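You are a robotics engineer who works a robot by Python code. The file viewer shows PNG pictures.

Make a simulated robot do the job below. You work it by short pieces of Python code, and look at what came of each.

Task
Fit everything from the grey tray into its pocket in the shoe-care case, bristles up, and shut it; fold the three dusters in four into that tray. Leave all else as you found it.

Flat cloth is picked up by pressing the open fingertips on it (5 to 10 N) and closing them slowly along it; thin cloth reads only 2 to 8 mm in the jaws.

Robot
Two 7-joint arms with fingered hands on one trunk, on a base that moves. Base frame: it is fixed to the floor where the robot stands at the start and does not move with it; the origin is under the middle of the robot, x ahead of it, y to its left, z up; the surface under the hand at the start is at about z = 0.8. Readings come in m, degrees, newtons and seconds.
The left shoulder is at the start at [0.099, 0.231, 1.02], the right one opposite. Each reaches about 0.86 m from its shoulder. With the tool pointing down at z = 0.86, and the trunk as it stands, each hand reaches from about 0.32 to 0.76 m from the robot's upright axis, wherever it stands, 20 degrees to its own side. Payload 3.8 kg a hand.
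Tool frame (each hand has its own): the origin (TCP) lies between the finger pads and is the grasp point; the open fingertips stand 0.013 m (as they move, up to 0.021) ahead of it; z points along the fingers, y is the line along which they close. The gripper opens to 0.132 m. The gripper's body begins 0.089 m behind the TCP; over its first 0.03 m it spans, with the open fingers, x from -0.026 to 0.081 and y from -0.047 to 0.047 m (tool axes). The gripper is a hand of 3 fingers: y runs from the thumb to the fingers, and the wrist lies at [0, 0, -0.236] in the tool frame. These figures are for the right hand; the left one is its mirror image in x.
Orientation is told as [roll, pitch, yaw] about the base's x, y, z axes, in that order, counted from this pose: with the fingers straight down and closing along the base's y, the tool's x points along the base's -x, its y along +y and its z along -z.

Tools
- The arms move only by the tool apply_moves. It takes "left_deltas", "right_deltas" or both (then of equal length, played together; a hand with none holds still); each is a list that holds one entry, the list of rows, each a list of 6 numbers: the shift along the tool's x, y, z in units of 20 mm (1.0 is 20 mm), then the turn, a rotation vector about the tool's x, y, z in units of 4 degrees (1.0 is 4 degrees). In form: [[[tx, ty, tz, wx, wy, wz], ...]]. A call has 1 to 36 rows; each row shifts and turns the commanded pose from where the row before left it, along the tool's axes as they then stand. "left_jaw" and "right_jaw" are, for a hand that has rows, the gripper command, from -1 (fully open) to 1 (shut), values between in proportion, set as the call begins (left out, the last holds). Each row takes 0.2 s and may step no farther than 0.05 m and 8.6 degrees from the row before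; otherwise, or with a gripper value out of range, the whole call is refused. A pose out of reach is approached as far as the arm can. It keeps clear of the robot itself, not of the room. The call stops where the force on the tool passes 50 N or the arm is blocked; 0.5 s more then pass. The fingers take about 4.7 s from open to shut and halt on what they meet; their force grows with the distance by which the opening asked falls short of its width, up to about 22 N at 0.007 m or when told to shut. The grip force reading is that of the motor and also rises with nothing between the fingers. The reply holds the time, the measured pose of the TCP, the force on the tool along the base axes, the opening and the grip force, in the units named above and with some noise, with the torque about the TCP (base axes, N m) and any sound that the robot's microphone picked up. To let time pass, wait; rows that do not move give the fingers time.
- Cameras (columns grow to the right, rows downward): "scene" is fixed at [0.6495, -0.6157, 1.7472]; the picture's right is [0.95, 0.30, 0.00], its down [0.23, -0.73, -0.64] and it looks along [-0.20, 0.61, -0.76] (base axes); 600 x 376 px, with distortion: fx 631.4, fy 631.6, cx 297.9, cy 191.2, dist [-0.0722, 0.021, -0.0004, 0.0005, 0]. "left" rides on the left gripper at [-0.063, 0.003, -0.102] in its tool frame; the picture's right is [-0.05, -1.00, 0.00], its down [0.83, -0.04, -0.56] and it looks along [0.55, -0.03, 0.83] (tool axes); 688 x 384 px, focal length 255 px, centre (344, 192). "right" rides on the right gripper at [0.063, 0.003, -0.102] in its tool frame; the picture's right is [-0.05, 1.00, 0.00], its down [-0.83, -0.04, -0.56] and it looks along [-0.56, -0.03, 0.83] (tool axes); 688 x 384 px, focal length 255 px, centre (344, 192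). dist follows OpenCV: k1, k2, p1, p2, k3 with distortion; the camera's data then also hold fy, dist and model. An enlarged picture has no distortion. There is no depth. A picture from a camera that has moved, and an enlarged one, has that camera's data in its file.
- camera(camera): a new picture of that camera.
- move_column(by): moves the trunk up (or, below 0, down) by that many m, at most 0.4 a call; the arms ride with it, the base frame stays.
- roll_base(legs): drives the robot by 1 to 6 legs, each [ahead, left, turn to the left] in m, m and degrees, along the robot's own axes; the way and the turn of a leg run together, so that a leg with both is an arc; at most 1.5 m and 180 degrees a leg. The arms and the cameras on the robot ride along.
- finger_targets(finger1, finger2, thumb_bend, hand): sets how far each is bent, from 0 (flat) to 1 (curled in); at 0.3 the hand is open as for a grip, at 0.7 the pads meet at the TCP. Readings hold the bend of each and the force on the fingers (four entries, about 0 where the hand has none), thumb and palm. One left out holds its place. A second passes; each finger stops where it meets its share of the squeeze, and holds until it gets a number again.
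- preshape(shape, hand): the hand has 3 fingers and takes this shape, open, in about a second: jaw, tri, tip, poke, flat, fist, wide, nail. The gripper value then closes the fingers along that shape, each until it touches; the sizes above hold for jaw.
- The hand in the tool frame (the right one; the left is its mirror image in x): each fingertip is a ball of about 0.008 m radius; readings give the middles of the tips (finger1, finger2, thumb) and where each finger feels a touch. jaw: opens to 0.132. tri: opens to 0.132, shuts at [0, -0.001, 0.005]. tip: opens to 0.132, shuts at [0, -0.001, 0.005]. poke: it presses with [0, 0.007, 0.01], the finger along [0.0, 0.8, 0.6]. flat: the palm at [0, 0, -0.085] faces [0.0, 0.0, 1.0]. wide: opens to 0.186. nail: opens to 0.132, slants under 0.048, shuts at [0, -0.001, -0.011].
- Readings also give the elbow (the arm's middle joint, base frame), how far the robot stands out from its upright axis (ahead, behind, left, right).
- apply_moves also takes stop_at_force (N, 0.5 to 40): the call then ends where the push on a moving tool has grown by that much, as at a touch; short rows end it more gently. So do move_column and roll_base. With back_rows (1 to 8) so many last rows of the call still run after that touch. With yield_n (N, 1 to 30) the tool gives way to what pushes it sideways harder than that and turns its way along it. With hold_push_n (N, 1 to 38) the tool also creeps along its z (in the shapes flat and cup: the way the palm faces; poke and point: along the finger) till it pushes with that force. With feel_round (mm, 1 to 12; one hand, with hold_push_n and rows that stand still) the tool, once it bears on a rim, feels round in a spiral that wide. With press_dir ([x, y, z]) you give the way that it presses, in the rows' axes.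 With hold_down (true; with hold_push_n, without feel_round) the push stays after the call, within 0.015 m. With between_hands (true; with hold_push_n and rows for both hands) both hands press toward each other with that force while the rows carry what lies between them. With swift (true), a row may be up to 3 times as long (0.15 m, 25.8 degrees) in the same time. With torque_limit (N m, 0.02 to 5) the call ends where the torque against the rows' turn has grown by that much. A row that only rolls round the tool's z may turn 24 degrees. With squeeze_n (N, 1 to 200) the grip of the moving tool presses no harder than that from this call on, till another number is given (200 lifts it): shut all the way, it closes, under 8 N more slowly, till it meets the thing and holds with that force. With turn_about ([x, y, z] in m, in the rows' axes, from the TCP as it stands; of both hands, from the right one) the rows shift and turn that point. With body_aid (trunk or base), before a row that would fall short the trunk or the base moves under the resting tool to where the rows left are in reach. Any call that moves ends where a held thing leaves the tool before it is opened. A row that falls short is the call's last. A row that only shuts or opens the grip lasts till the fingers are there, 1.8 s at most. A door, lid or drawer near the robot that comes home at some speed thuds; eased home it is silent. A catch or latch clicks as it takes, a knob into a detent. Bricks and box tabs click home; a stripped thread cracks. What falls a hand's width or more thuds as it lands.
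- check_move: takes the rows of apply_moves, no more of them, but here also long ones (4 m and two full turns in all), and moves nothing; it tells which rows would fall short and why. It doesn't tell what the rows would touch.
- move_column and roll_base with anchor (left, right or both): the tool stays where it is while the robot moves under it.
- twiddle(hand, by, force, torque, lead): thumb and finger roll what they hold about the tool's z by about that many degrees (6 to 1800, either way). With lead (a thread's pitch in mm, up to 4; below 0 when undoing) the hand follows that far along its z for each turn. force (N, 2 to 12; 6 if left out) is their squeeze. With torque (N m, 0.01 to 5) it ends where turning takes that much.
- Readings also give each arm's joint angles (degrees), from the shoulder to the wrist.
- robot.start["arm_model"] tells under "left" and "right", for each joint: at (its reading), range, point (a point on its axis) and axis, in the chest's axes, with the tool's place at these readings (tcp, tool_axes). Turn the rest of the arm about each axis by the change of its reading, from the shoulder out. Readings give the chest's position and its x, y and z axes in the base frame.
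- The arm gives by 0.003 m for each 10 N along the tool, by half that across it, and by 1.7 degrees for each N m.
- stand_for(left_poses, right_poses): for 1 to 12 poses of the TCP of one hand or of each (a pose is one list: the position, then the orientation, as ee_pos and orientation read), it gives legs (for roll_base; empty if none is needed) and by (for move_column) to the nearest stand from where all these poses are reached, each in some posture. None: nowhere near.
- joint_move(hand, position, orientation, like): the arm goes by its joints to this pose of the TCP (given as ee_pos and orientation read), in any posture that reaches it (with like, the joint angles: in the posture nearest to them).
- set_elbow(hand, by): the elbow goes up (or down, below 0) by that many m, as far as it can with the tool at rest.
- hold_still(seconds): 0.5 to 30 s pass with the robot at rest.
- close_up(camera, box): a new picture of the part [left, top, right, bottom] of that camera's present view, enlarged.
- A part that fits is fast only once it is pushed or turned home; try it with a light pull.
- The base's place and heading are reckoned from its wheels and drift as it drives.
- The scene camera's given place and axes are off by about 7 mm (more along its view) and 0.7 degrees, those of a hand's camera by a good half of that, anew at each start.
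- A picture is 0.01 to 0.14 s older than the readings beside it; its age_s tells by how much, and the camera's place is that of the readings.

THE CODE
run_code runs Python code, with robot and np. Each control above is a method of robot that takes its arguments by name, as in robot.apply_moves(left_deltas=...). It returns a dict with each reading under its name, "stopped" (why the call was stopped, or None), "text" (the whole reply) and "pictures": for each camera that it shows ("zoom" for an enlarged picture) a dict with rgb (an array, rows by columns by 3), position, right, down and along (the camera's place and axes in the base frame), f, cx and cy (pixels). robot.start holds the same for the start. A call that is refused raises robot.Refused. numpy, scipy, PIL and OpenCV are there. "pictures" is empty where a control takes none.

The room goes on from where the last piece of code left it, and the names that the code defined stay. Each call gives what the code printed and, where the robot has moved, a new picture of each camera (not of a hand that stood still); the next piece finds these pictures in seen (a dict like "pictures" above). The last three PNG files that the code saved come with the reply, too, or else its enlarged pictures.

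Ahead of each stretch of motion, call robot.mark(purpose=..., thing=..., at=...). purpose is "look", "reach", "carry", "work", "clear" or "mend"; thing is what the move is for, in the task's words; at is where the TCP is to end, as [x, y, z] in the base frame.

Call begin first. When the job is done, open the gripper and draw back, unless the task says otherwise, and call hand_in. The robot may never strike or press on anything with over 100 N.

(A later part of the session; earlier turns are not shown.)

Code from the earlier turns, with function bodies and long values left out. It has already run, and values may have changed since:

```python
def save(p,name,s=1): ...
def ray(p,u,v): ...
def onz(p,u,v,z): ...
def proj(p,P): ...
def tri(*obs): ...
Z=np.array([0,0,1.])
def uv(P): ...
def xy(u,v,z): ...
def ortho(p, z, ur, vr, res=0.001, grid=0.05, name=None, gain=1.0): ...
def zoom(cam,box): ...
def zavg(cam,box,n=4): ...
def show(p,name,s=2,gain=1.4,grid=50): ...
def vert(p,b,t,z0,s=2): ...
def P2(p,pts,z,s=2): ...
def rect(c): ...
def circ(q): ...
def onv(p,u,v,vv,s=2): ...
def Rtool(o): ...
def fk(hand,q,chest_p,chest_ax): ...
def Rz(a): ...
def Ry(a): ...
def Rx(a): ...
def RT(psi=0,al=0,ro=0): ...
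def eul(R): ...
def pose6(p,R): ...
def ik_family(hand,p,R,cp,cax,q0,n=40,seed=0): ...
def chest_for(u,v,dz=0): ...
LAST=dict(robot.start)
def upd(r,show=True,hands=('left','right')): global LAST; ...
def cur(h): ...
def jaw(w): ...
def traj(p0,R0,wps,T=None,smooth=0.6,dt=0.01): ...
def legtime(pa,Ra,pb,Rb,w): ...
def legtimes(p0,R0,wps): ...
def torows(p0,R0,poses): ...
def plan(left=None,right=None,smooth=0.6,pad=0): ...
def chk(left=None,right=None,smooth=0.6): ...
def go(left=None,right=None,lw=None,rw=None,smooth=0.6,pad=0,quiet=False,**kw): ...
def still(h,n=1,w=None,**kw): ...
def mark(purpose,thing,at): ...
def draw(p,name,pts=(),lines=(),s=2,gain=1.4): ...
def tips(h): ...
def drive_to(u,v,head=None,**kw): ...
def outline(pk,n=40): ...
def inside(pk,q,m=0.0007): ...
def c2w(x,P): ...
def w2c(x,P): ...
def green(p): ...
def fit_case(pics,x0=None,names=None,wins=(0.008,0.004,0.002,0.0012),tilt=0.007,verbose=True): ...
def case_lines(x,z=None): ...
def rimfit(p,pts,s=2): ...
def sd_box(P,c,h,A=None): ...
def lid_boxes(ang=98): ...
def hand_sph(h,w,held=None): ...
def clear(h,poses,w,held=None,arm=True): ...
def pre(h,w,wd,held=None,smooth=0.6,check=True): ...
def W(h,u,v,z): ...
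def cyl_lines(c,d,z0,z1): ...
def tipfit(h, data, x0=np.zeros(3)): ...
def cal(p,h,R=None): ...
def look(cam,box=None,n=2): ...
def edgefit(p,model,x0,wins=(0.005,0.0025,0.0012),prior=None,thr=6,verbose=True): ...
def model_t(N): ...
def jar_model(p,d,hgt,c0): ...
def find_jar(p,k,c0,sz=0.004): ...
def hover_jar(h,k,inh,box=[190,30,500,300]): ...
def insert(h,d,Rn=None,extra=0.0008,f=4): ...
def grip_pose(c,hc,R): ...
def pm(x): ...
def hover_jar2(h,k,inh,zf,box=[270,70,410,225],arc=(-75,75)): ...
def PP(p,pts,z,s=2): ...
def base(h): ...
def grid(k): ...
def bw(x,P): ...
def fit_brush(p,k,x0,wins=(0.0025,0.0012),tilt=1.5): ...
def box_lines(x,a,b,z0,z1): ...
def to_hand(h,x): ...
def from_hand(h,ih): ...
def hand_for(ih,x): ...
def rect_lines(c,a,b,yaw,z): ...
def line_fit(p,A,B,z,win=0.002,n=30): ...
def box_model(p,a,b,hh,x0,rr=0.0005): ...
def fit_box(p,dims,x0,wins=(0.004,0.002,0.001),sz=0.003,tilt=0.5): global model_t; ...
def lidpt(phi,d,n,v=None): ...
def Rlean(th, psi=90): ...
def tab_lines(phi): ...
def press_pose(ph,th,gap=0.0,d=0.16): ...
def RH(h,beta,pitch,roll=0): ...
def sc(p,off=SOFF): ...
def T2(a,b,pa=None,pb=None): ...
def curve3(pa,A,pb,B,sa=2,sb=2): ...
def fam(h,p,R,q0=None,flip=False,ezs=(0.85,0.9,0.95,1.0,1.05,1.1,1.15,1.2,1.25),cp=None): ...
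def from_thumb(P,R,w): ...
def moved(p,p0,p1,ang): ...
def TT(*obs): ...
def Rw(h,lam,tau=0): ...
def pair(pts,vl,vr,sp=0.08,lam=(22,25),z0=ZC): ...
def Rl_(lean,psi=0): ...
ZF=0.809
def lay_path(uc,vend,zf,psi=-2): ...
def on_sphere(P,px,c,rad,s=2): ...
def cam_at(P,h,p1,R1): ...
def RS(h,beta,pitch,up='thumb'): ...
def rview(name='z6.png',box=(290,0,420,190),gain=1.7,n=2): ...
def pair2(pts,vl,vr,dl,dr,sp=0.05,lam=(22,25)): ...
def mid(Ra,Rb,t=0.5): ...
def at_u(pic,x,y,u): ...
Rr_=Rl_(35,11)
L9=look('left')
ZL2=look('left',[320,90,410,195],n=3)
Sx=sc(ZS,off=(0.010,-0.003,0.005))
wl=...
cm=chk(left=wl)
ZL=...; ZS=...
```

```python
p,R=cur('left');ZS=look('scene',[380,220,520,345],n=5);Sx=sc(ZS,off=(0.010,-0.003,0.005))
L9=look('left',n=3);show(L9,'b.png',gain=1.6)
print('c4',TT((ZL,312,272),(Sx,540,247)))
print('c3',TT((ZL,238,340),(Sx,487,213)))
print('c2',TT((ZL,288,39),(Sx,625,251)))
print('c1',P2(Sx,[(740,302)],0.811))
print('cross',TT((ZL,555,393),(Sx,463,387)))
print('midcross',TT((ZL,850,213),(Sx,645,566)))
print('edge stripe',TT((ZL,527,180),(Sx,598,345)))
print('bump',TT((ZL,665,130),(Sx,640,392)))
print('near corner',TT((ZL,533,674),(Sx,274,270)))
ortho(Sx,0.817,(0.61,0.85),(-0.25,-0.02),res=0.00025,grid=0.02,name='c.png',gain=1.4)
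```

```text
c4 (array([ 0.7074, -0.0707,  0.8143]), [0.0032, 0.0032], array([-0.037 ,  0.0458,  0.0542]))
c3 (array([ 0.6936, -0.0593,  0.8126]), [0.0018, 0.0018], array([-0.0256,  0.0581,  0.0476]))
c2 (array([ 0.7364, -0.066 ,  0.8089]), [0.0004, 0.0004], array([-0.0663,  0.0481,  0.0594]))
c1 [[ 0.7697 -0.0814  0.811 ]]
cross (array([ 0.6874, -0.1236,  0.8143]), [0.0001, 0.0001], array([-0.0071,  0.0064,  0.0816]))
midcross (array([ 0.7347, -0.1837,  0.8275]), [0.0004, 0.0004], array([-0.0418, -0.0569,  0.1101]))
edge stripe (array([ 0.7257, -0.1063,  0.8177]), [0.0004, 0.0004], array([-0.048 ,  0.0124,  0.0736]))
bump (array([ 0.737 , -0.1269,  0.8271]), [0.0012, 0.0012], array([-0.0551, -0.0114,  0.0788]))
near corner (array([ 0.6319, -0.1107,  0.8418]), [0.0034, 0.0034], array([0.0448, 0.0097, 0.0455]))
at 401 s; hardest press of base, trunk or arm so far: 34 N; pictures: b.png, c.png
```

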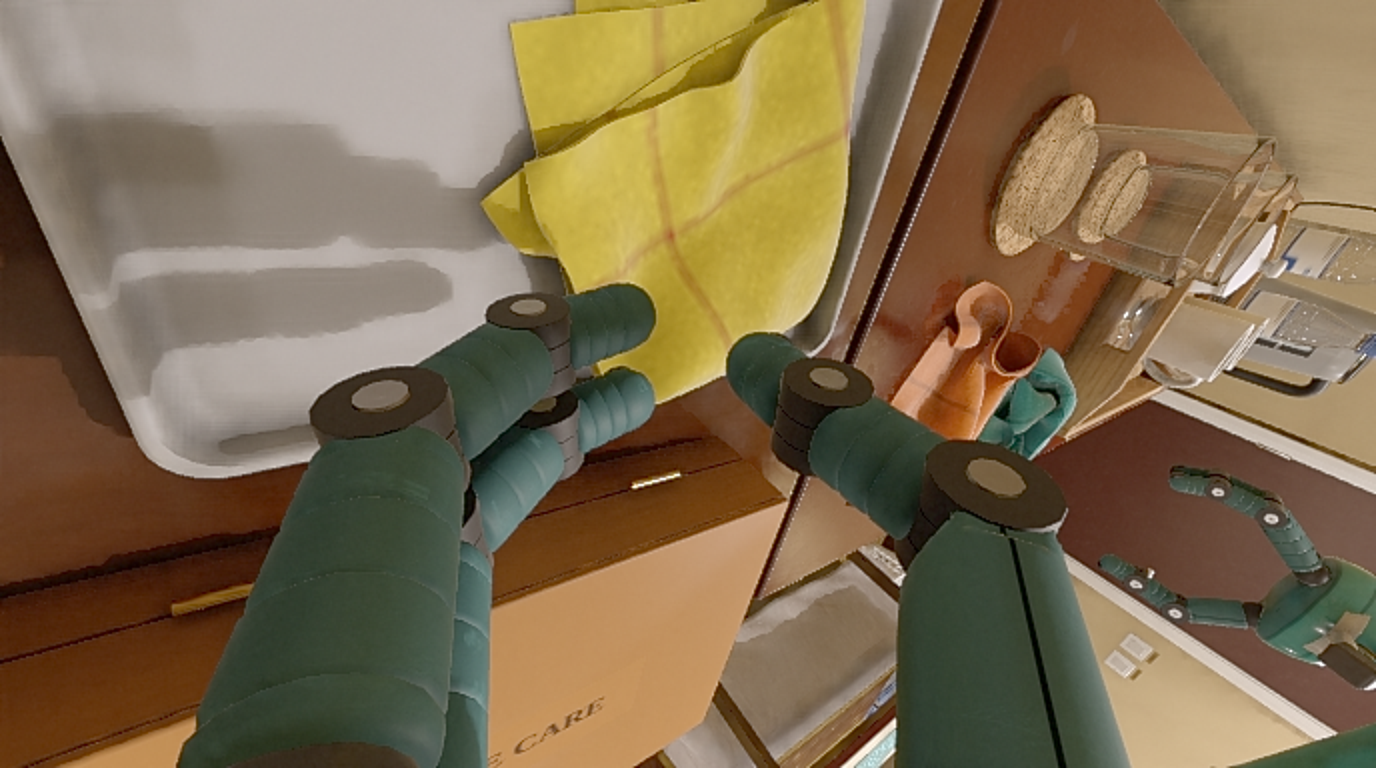

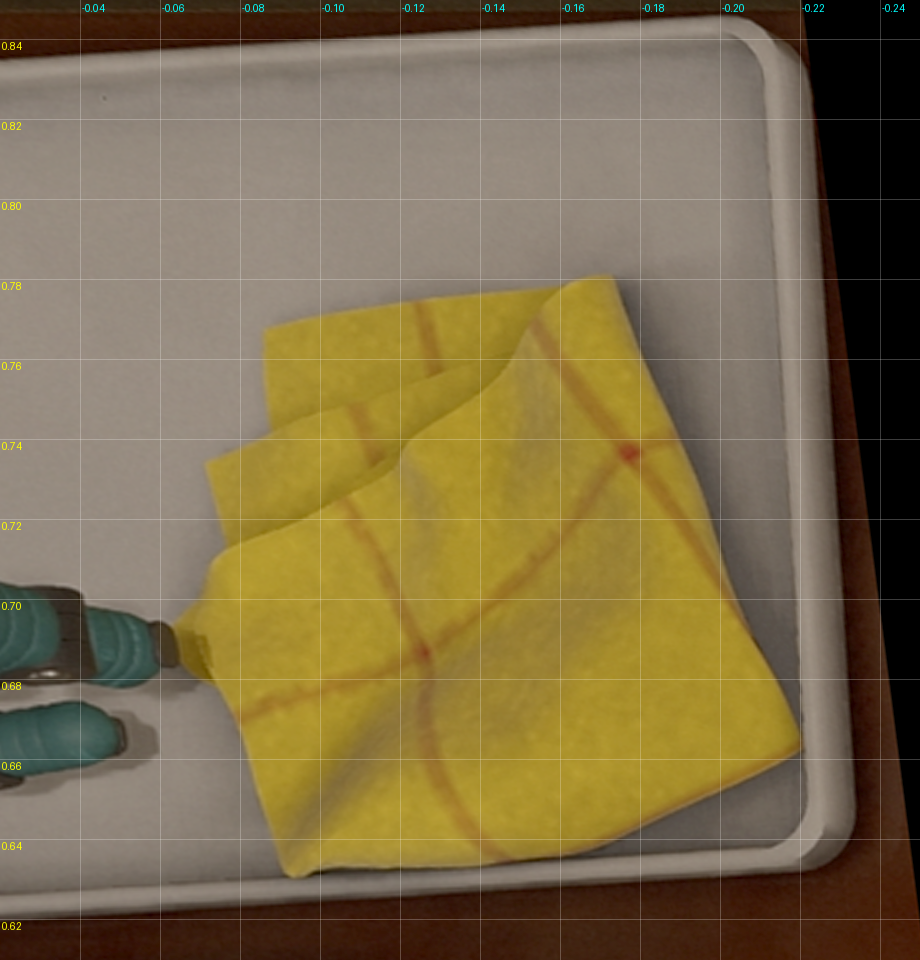

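```python
ZL3=look('left',[230,50,330,150],n=4);show(ZL3,'a.png',gain=1.8)
print(P2(ZL,[(238,340),(310,280),(300,420),(360,428),(295,360)],0.812))
print(P2(ZL,[(312,272),(330,370),(360,428),(395,490)],0.816))
Zs=look('scene',[405,245,465,285],n=5);show(Zs,'b.png',gain=1.3)
ortho(ZL,0.813,(0.64,0.78),(-0.14,-0.04),res=0.00015,grid=0.01,name='c.png',gain=1.6)
```

```text
[[ 0.6917 -0.0589  0.812 ]
 [ 0.7027 -0.0704  0.812 ]
 [ 0.6786 -0.0701  0.812 ]
 [ 0.6776 -0.0817  0.812 ]
 [ 0.6892 -0.0686  0.812 ]]
[[ 0.7045 -0.0692  0.816 ]
 [ 0.6889 -0.0734  0.816 ]
 [ 0.6787 -0.0799  0.816 ]
 [ 0.6666 -0.0884  0.816 ]]
at 401 s; hardest press of base, trunk or arm so far: 34 N; pictures: a.png, b.png, c.png
```

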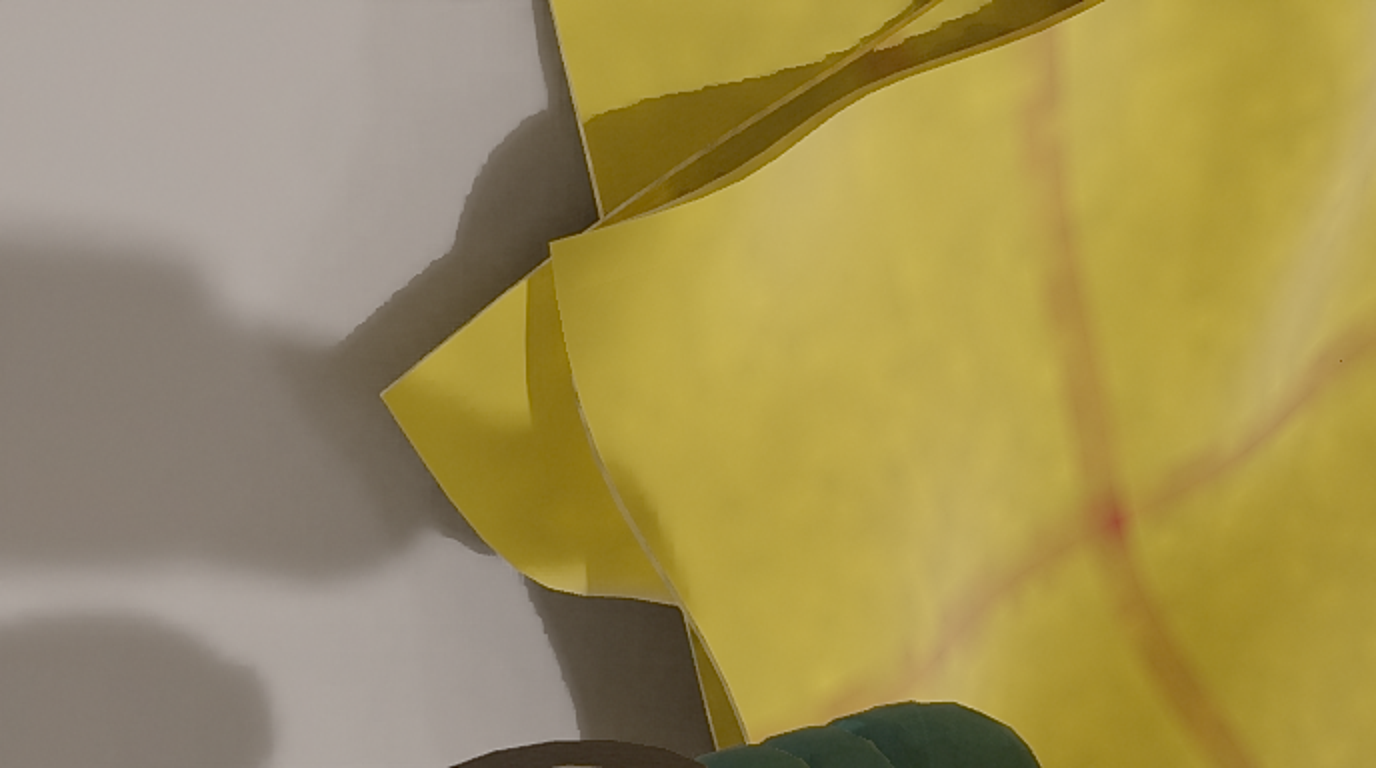

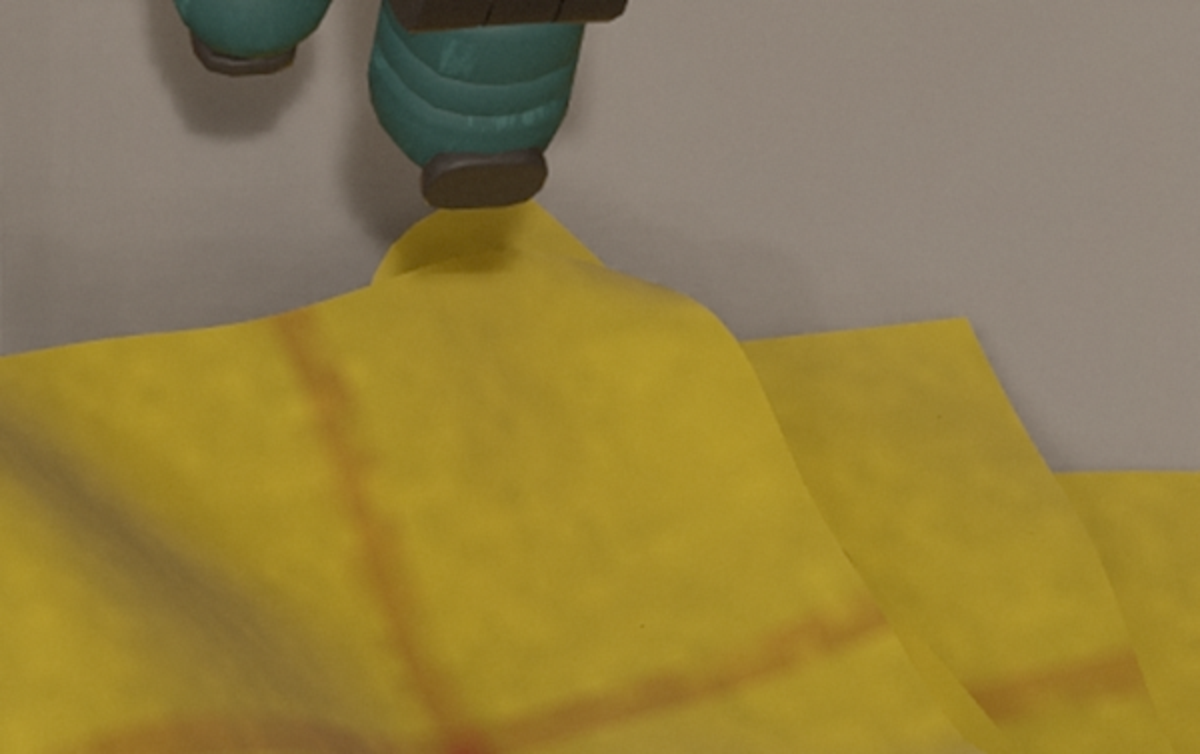

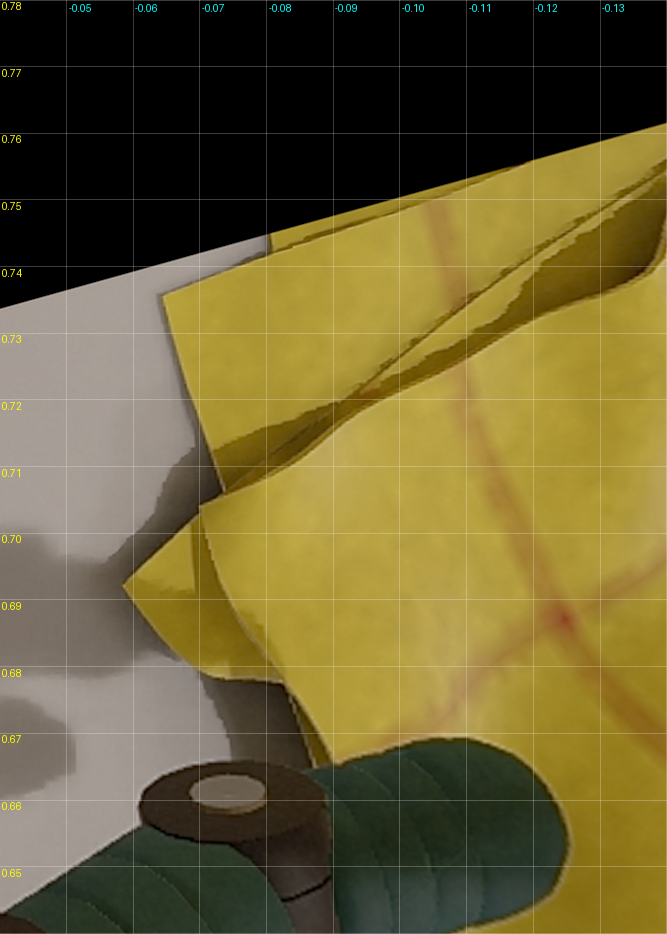

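```python
Rm=Rl_(25,55)
ft=np.array([-0.012,0.0165,0.005])
def tcp_for(tip_uvz,R_): return xy(*tip_uvz)-R_@ft
p0=tcp_for((0.689,-0.0675,0.8275),Rm);p1=tcp_for((0.689,-0.0675,0.8185),Rm)
print(uv(p0),uv(p0+Rm@np.array([0.012,0.0165,0.005])))
wl=[(p0+0.02*Z,Rm,0.06,36),(p0,Rm,0.04)]
cm=chk(left=wl)
if 'every row' in cm['text']:
    mark('mend','yellow duster',p1)
    r=go(left=wl)
    r=go(left=[(p1,Rm,0.006)],stop_at_force=1.5,smooth=0.1)
    print(np.round([uv(t) for t in tips('left')],4),LAST['left_touch'])
    L9=look('left');show(L9,'a.png',gain=1.7);ZS=look('scene',[380,220,520,345],n=3);show(ZS,'c.png')
```

```text
[ 0.6926 -0.0847  0.839 ] [ 0.6752 -0.0872  0.8275]
12 rows: every row is in reach
left fingertips at the last pose, as now bent (base frame): [[0.691, 0.058, 0.828], [0.681, 0.036, 0.828], [0.713, 0.034, 0.843]]
t=403.2 stopped=None
  left uv [ 0.6931 -0.0843  0.8393] ro/al/psi [-24.9   0.1  54.7] F [-0.6, 0.4, 0.0] w 0.0173 gf 0.1 ff [0.0, 0.0, 0.1, 0.0, 0.0, 0.0] elb [0.468 0.208 1.172] q [ 151   40 -118   90  -72   42   39]
  TEXT: left joints allow a turn about the tool's z of: [210.0, -160.0] | hardest press of base, trunk or arm so far: 34 N | stops so far: 1
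t=405.2 stopped=stopped in row 7 (left hand): the force on the tool changed by as much as was asked; the commanded pose now lies on the row's line, as far along as the tool got
  left uv [ 0.6922 -0.0852  0.8347] ro/al/psi [-24.9   0.1  55.2] F [-1.1, 1.0, 1.0] w 0.017 gf 0.1 ff [0.0, 0.0, 0.0, 0.1, 0.0, 0.1] elb [0.469 0.206 1.171] q [ 151   39 -118   90  -73   42   40]
  TEXT: left joints allow a turn about the tool's z of: [210.0, -160.0] | hardest press of base, trunk or arm so far: 34 N | stops so far: 1 | stopped in row 7 (left hand): the force on the tool changed by as much as was asked; the commanded pose now lies on the row's line, as far along as the tool got
[[ 0.6883 -0.0689  0.8234]
 [ 0.6754 -0.0884  0.8237]
 [ 0.7069 -0.0958  0.8391]] [[-0.0159, 0.0138, 0.0148], None, None]
at 405 s; hardest press of base, trunk or arm so far: 34 N; pictures: scene, left, a.png, c.png
```

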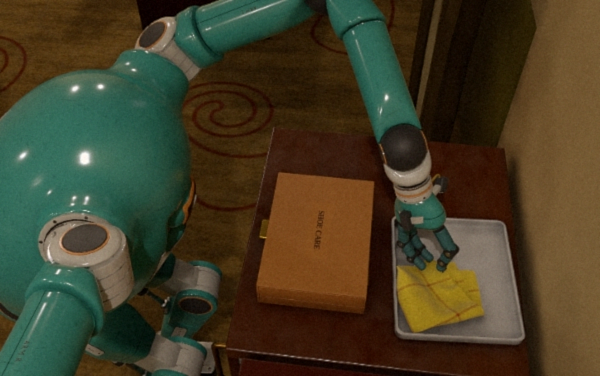

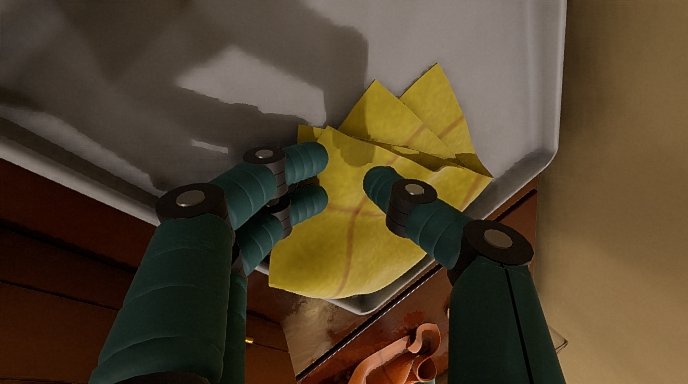

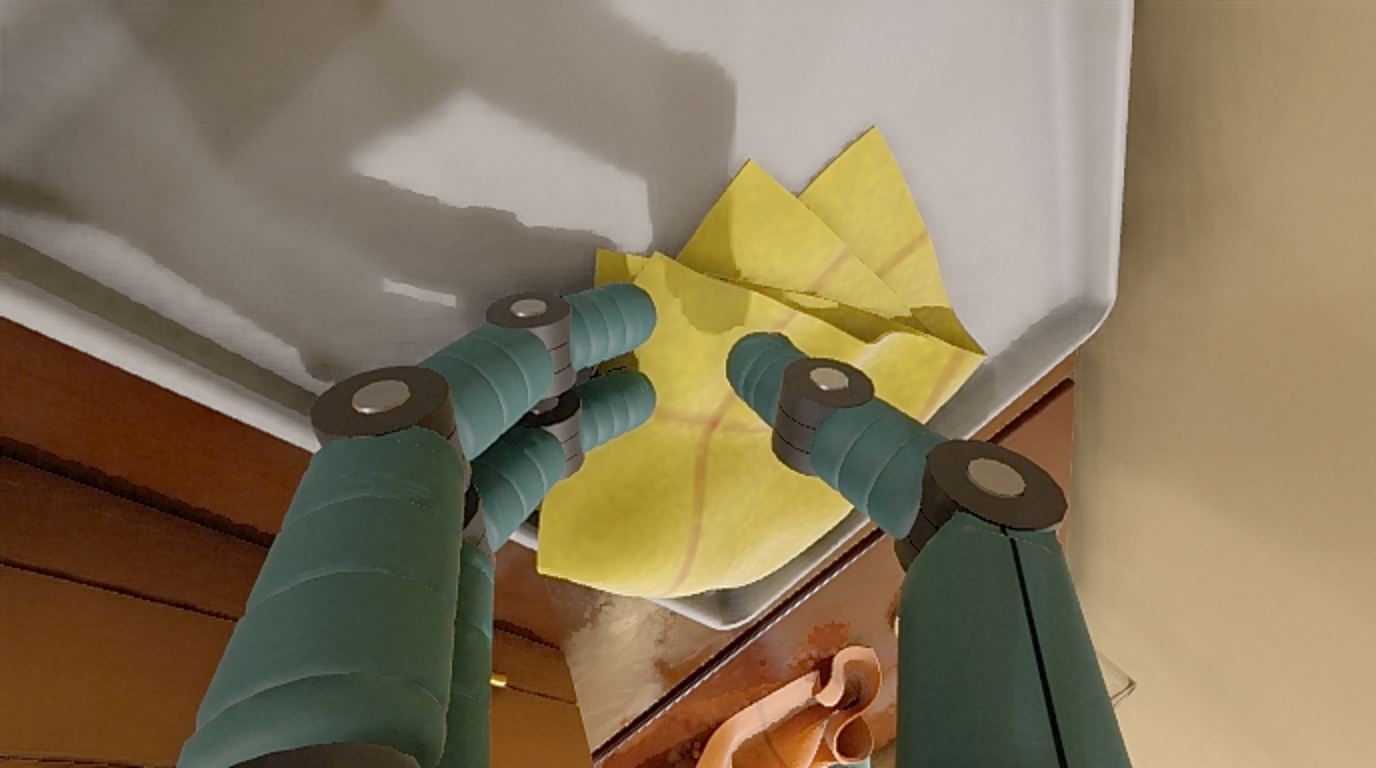

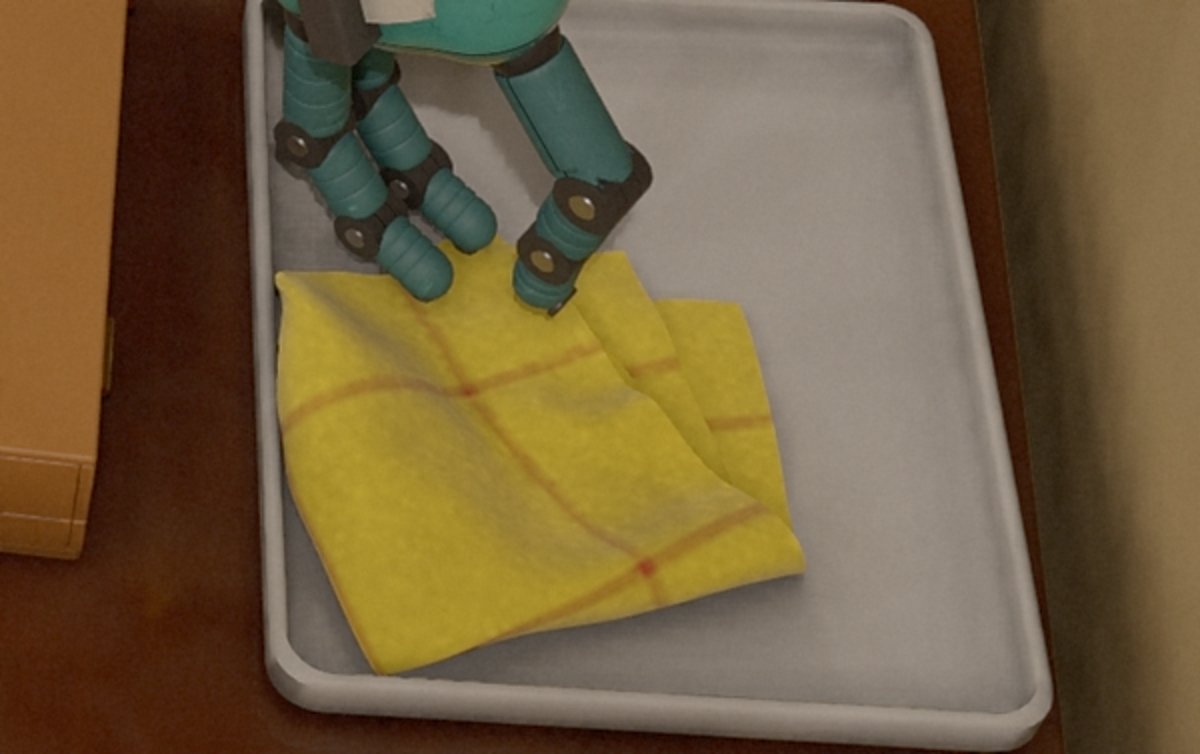

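```python
Rm2=Rl_(25,40)
wl=[(tcp_for((0.726,-0.077,0.8238),Rm2),Rm2,0.03,15)]
mark('mend','yellow duster',wl[-1][0])
r=go(left=wl,smooth=0.3)
print(np.round([uv(t) for t in tips('left')],4),LAST['left_touch'])
L9=look('left');show(L9,'a.png',gain=1.7);ZS=look('scene',[380,220,520,345],n=3);show(ZS,'c.png')
```

```text
t=407.0 stopped=None
  left uv [ 0.7256 -0.0942  0.8355] ro/al/psi [-25.2  -0.4  39.8] F [-1.1, 0.4, 0.1] w 0.0168 gf 0.0 ff [0.1, 0.0, 0.0, 0.1, 0.0, 0.1] elb [0.487 0.212 1.129] q [ 142   40 -109   78  -66   47   11]
  TEXT: left joints allow a turn about the tool's z of: [180.0, -190.0] | hardest press of base, trunk or arm so far: 34 N | stops so far: 1
[[ 0.7262 -0.0775  0.8242]
 [ 0.709  -0.0926  0.8234]
 [ 0.7369 -0.1084  0.84  ]] [[-0.0159, 0.0138, 0.0148], None, None]
at 407 s; hardest press of base, trunk or arm so far: 34 N; pictures: scene, left, a.png, c.png
```

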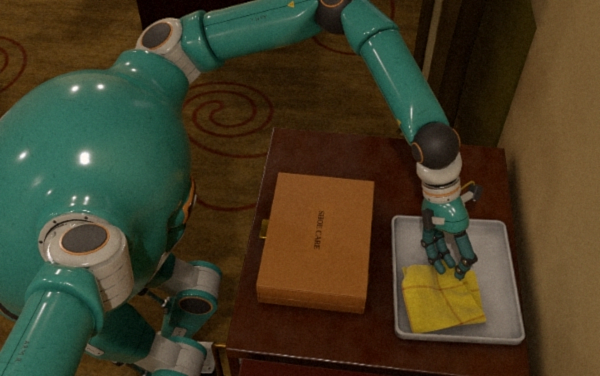

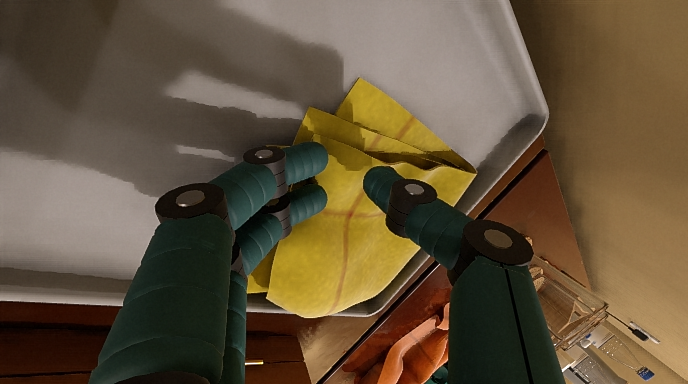

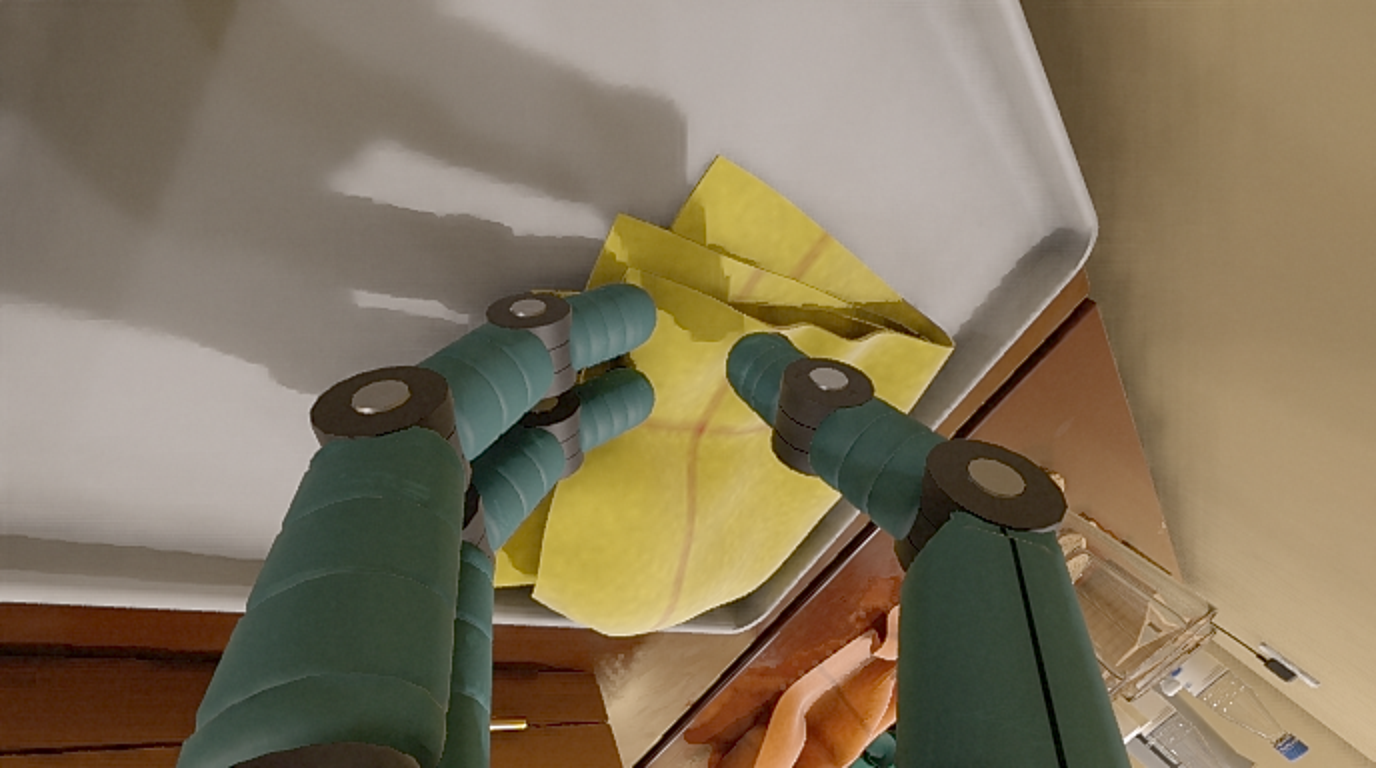

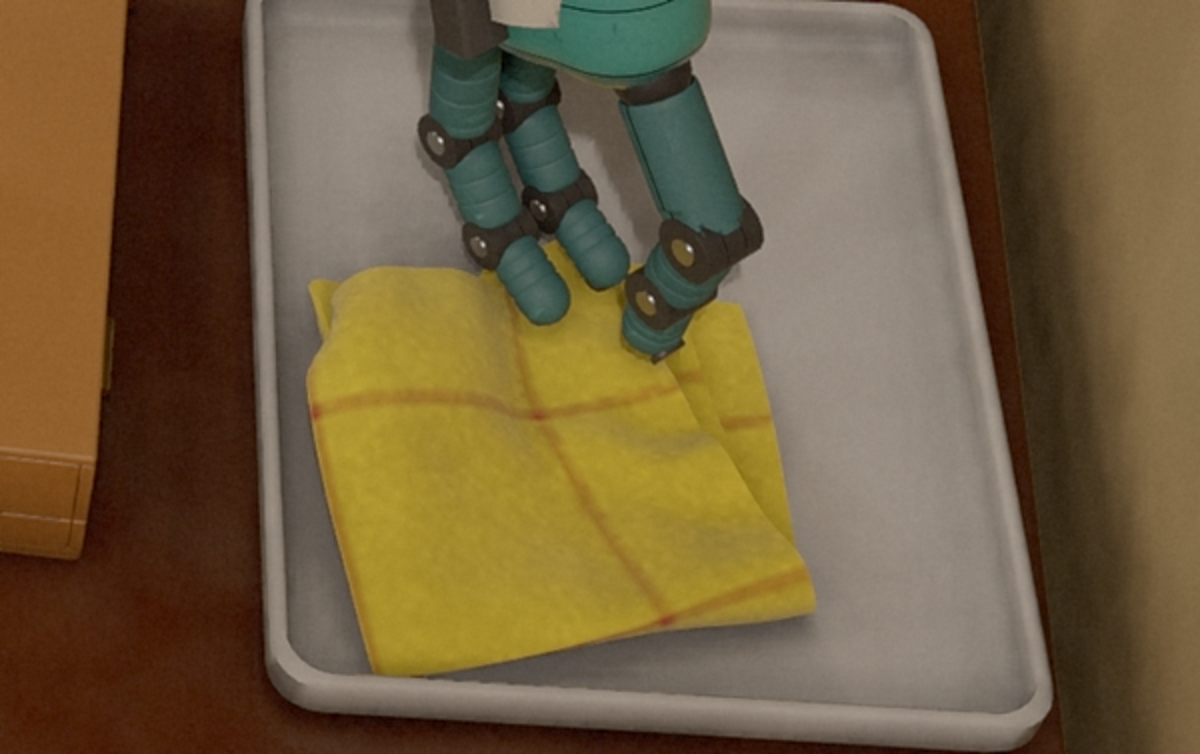

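```python
ZL=look('left',[230,50,420,220],n=4);show(ZL,'a.png',gain=1.8)
print(P2(L9,[(628,268),(535,291),(620,214),(718,155),(703,428)],0.814))
Sx=sc(ZS,off=(0.010,-0.003,0.005))
ortho(Sx,0.817,(0.61,0.85),(-0.25,-0.02),res=0.00025,grid=0.02,name='c.png',gain=1.4)
```

```text
[[ 0.7363 -0.0768  0.814 ]
 [ 0.7201 -0.0618  0.814 ]
 [ 0.745  -0.0675  0.814 ]
 [ 0.7689 -0.0782  0.814 ]
 [ 0.7093 -0.1304  0.814 ]]
at 407 s; hardest press of base, trunk or arm so far: 34 N; pictures: a.png, c.png
```

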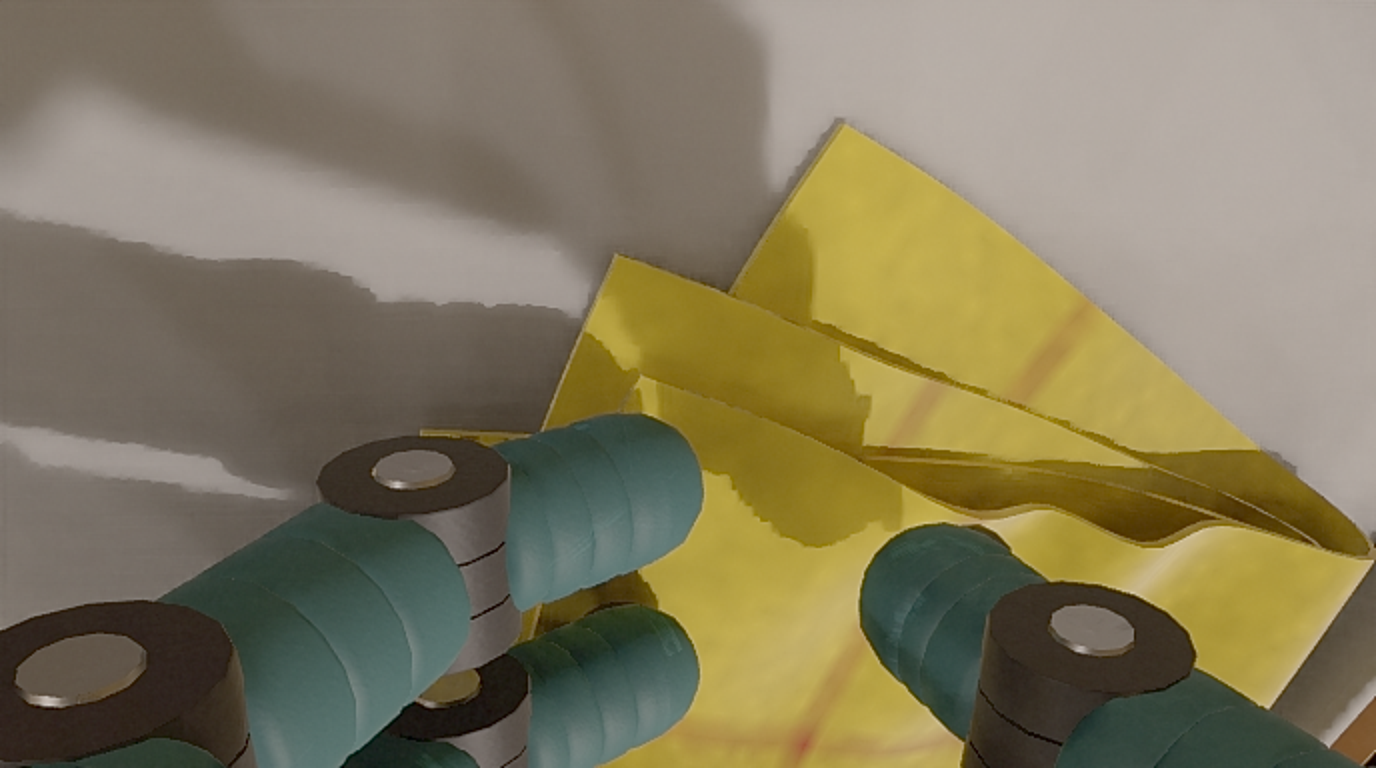

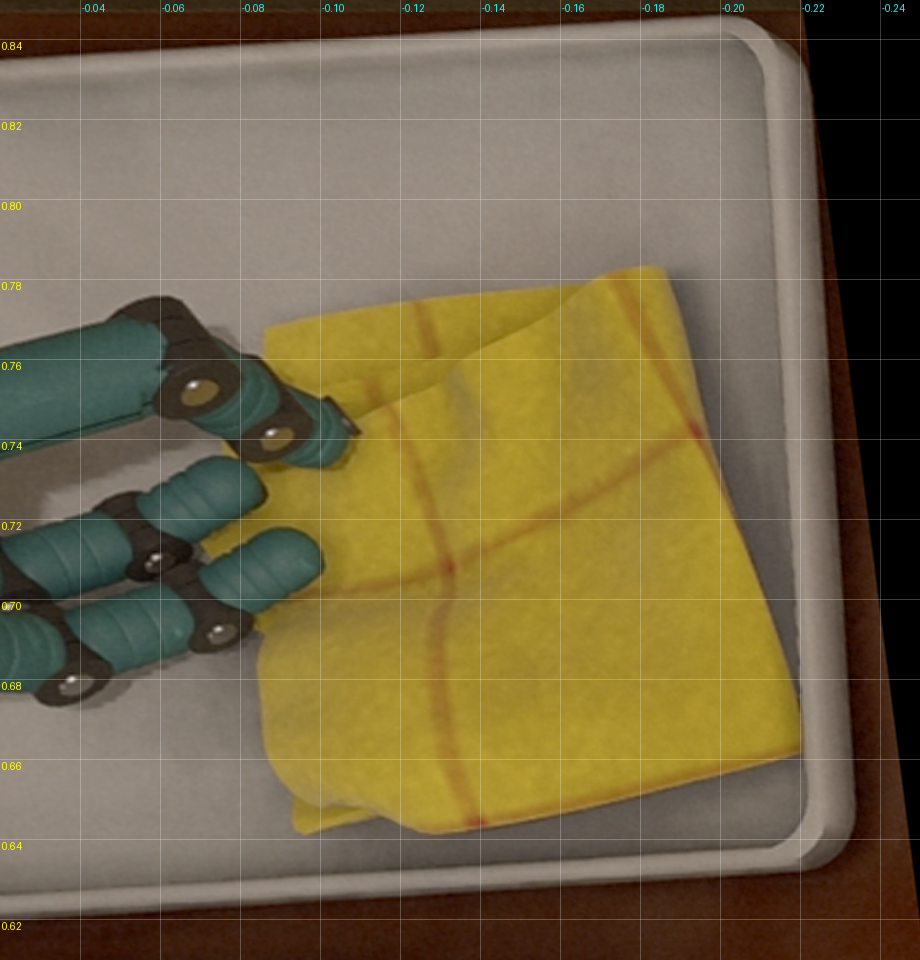

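```python
print(P2(ZL,[(420,431),(530,620),(545,432),(560,600)],0.813))
Ra=Rl_(25,56);Rb=Rl_(25,32)
wl=[(tcp_for((0.724,-0.076,0.832),Rm2),Rm2,0.03),(tcp_for((0.7135,-0.069,0.831),Ra),Ra,0.03,25),(tcp_for((0.7135,-0.069,0.8225),Ra),Ra,0.015)]
mark('mend','yellow duster',wl[-1][0])
r=go(left=wl,smooth=0.2,pad=1)
print(np.round([uv(t) for t in tips('left')],4),LAST['left_touch'])
ZL=look('left',[230,50,420,220],n=3);show(ZL,'a.png',gain=1.8);ZS=look('scene',[380,220,520,345],n=3);show(ZS,'c.png')
```

```text
[[ 0.7195 -0.0615  0.813 ]
 [ 0.7069 -0.0843  0.813 ]
 [ 0.7261 -0.0723  0.813 ]
 [ 0.7106 -0.0859  0.813 ]]
t=409.3 stopped=None
  left uv [ 0.7172 -0.0867  0.8342] ro/al/psi [-24.7   0.3  56. ] F [-1.1, 0.7, 1.0] w 0.0167 gf 0.0 ff [0.0, 0.1, 0.0, 0.1, 0.0, 0.1] elb [0.478 0.2   1.154] q [ 148   38 -116   83  -71   45   35]
  TEXT: left joints allow a turn about the tool's z of: [210.0, -160.0] | hardest press of base, trunk or arm so far: 34 N | stops so far: 1
[[ 0.713  -0.0705  0.8229]
 [ 0.7015 -0.0906  0.8233]
 [ 0.7321 -0.0971  0.8386]] [[-0.0159, 0.0138, 0.0148], None, None]
at 409 s; hardest press of base, trunk or arm so far: 34 N; pictures: scene, left, a.png, c.png
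```

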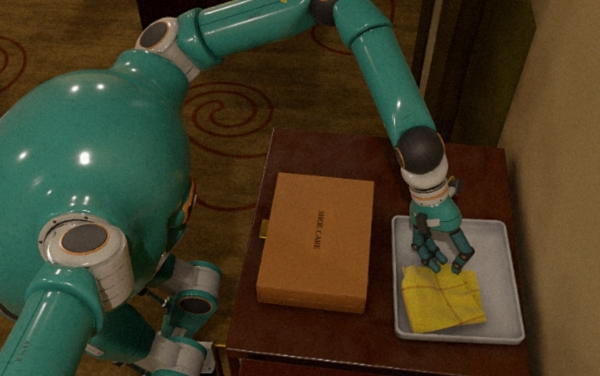

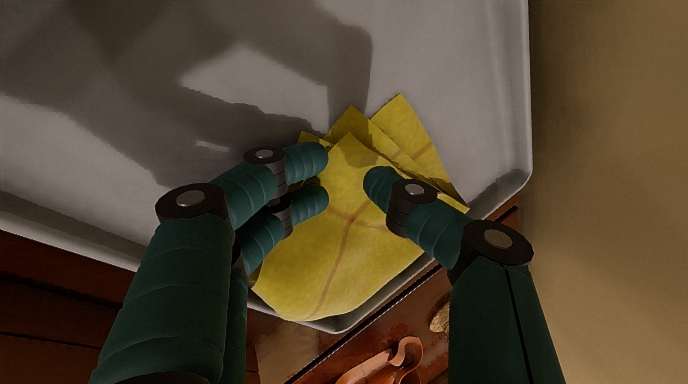

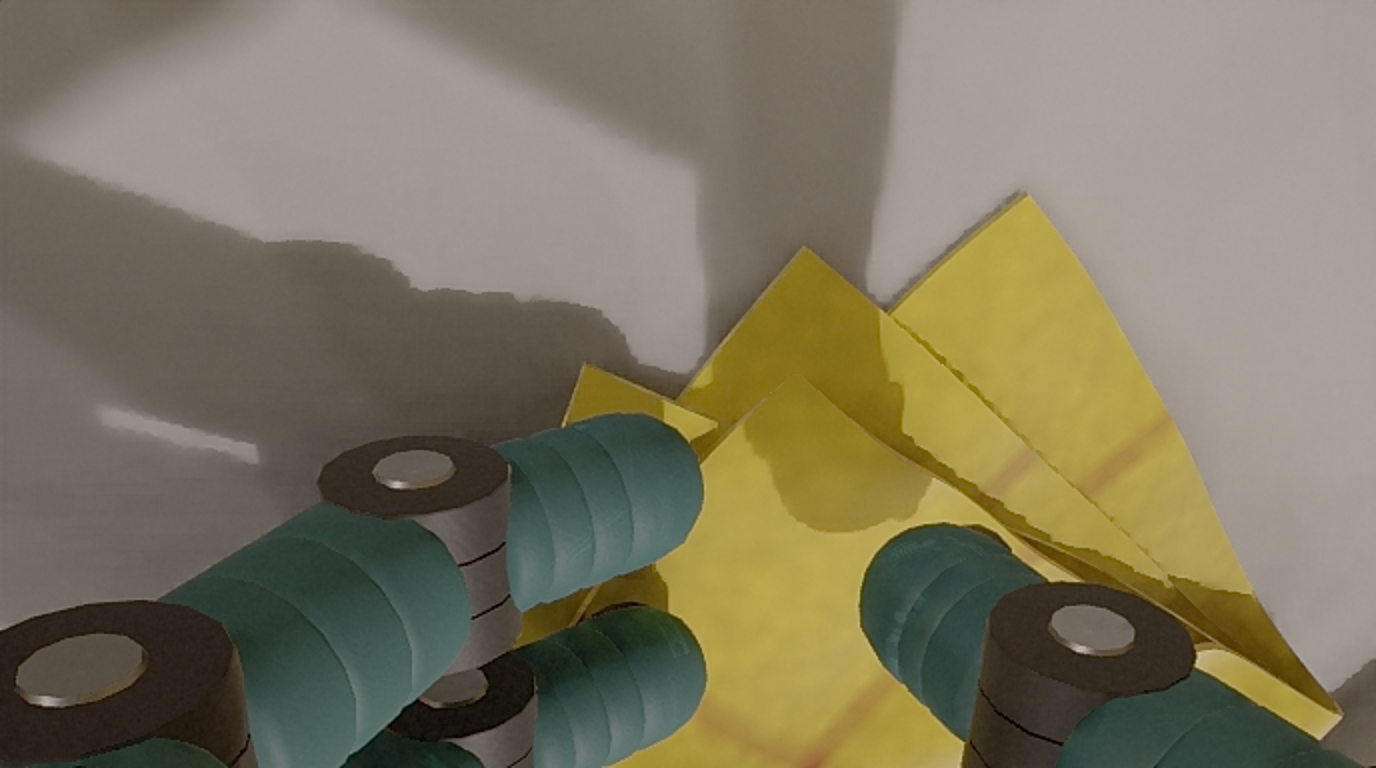

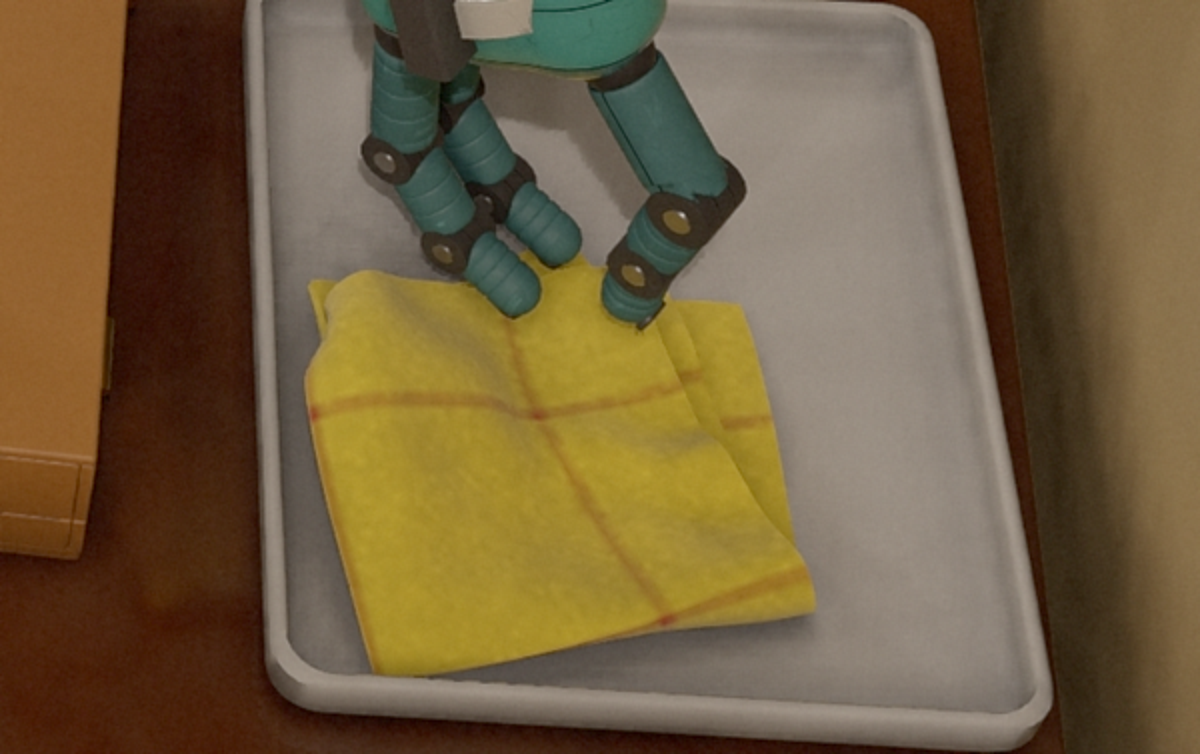

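```python
wl=[(tcp_for((0.7155,-0.070,0.8218),Ra),Ra,0.008),(tcp_for((0.753,-0.080,0.8224),Rb),Rb,0.025,18)]
r=go(left=wl,smooth=0.3)
print(np.round([uv(t) for t in tips('left')],4),LAST['left_touch'])
ZL=look('left',[230,50,420,220],n=3);show(ZL,'a.png',gain=1.8);ZS=look('scene',[380,220,520,345],n=3);show(ZS,'c.png');L9=look('left');show(L9,'b.png',gain=1.7)
```

```text
t=411.6 stopped=None
  left uv [ 0.7486 -0.0963  0.8338] ro/al/psi [-24.8   0.   32.3] F [-2.2, 0.4, 2.5] w 0.0169 gf 0.0 ff [0.1, 0.1, 0.0, 0.0, 0.0, 0.0] elb [0.497 0.204 1.1  ] q [ 137   37 -103   67  -62   53   -6]
  TEXT: left joints allow a turn about the tool's z of: [170.0, -210.0] | hardest press of base, trunk or arm so far: 34 N | stops so far: 1
[[ 0.7513 -0.0798  0.8225]
 [ 0.7321 -0.092   0.823 ]
 [ 0.758  -0.1119  0.8382]] [[-0.0159, 0.0138, 0.0148], None, None]
at 412 s; hardest press of base, trunk or arm so far: 34 N; pictures: scene, left, a.png, c.png, b.png
```

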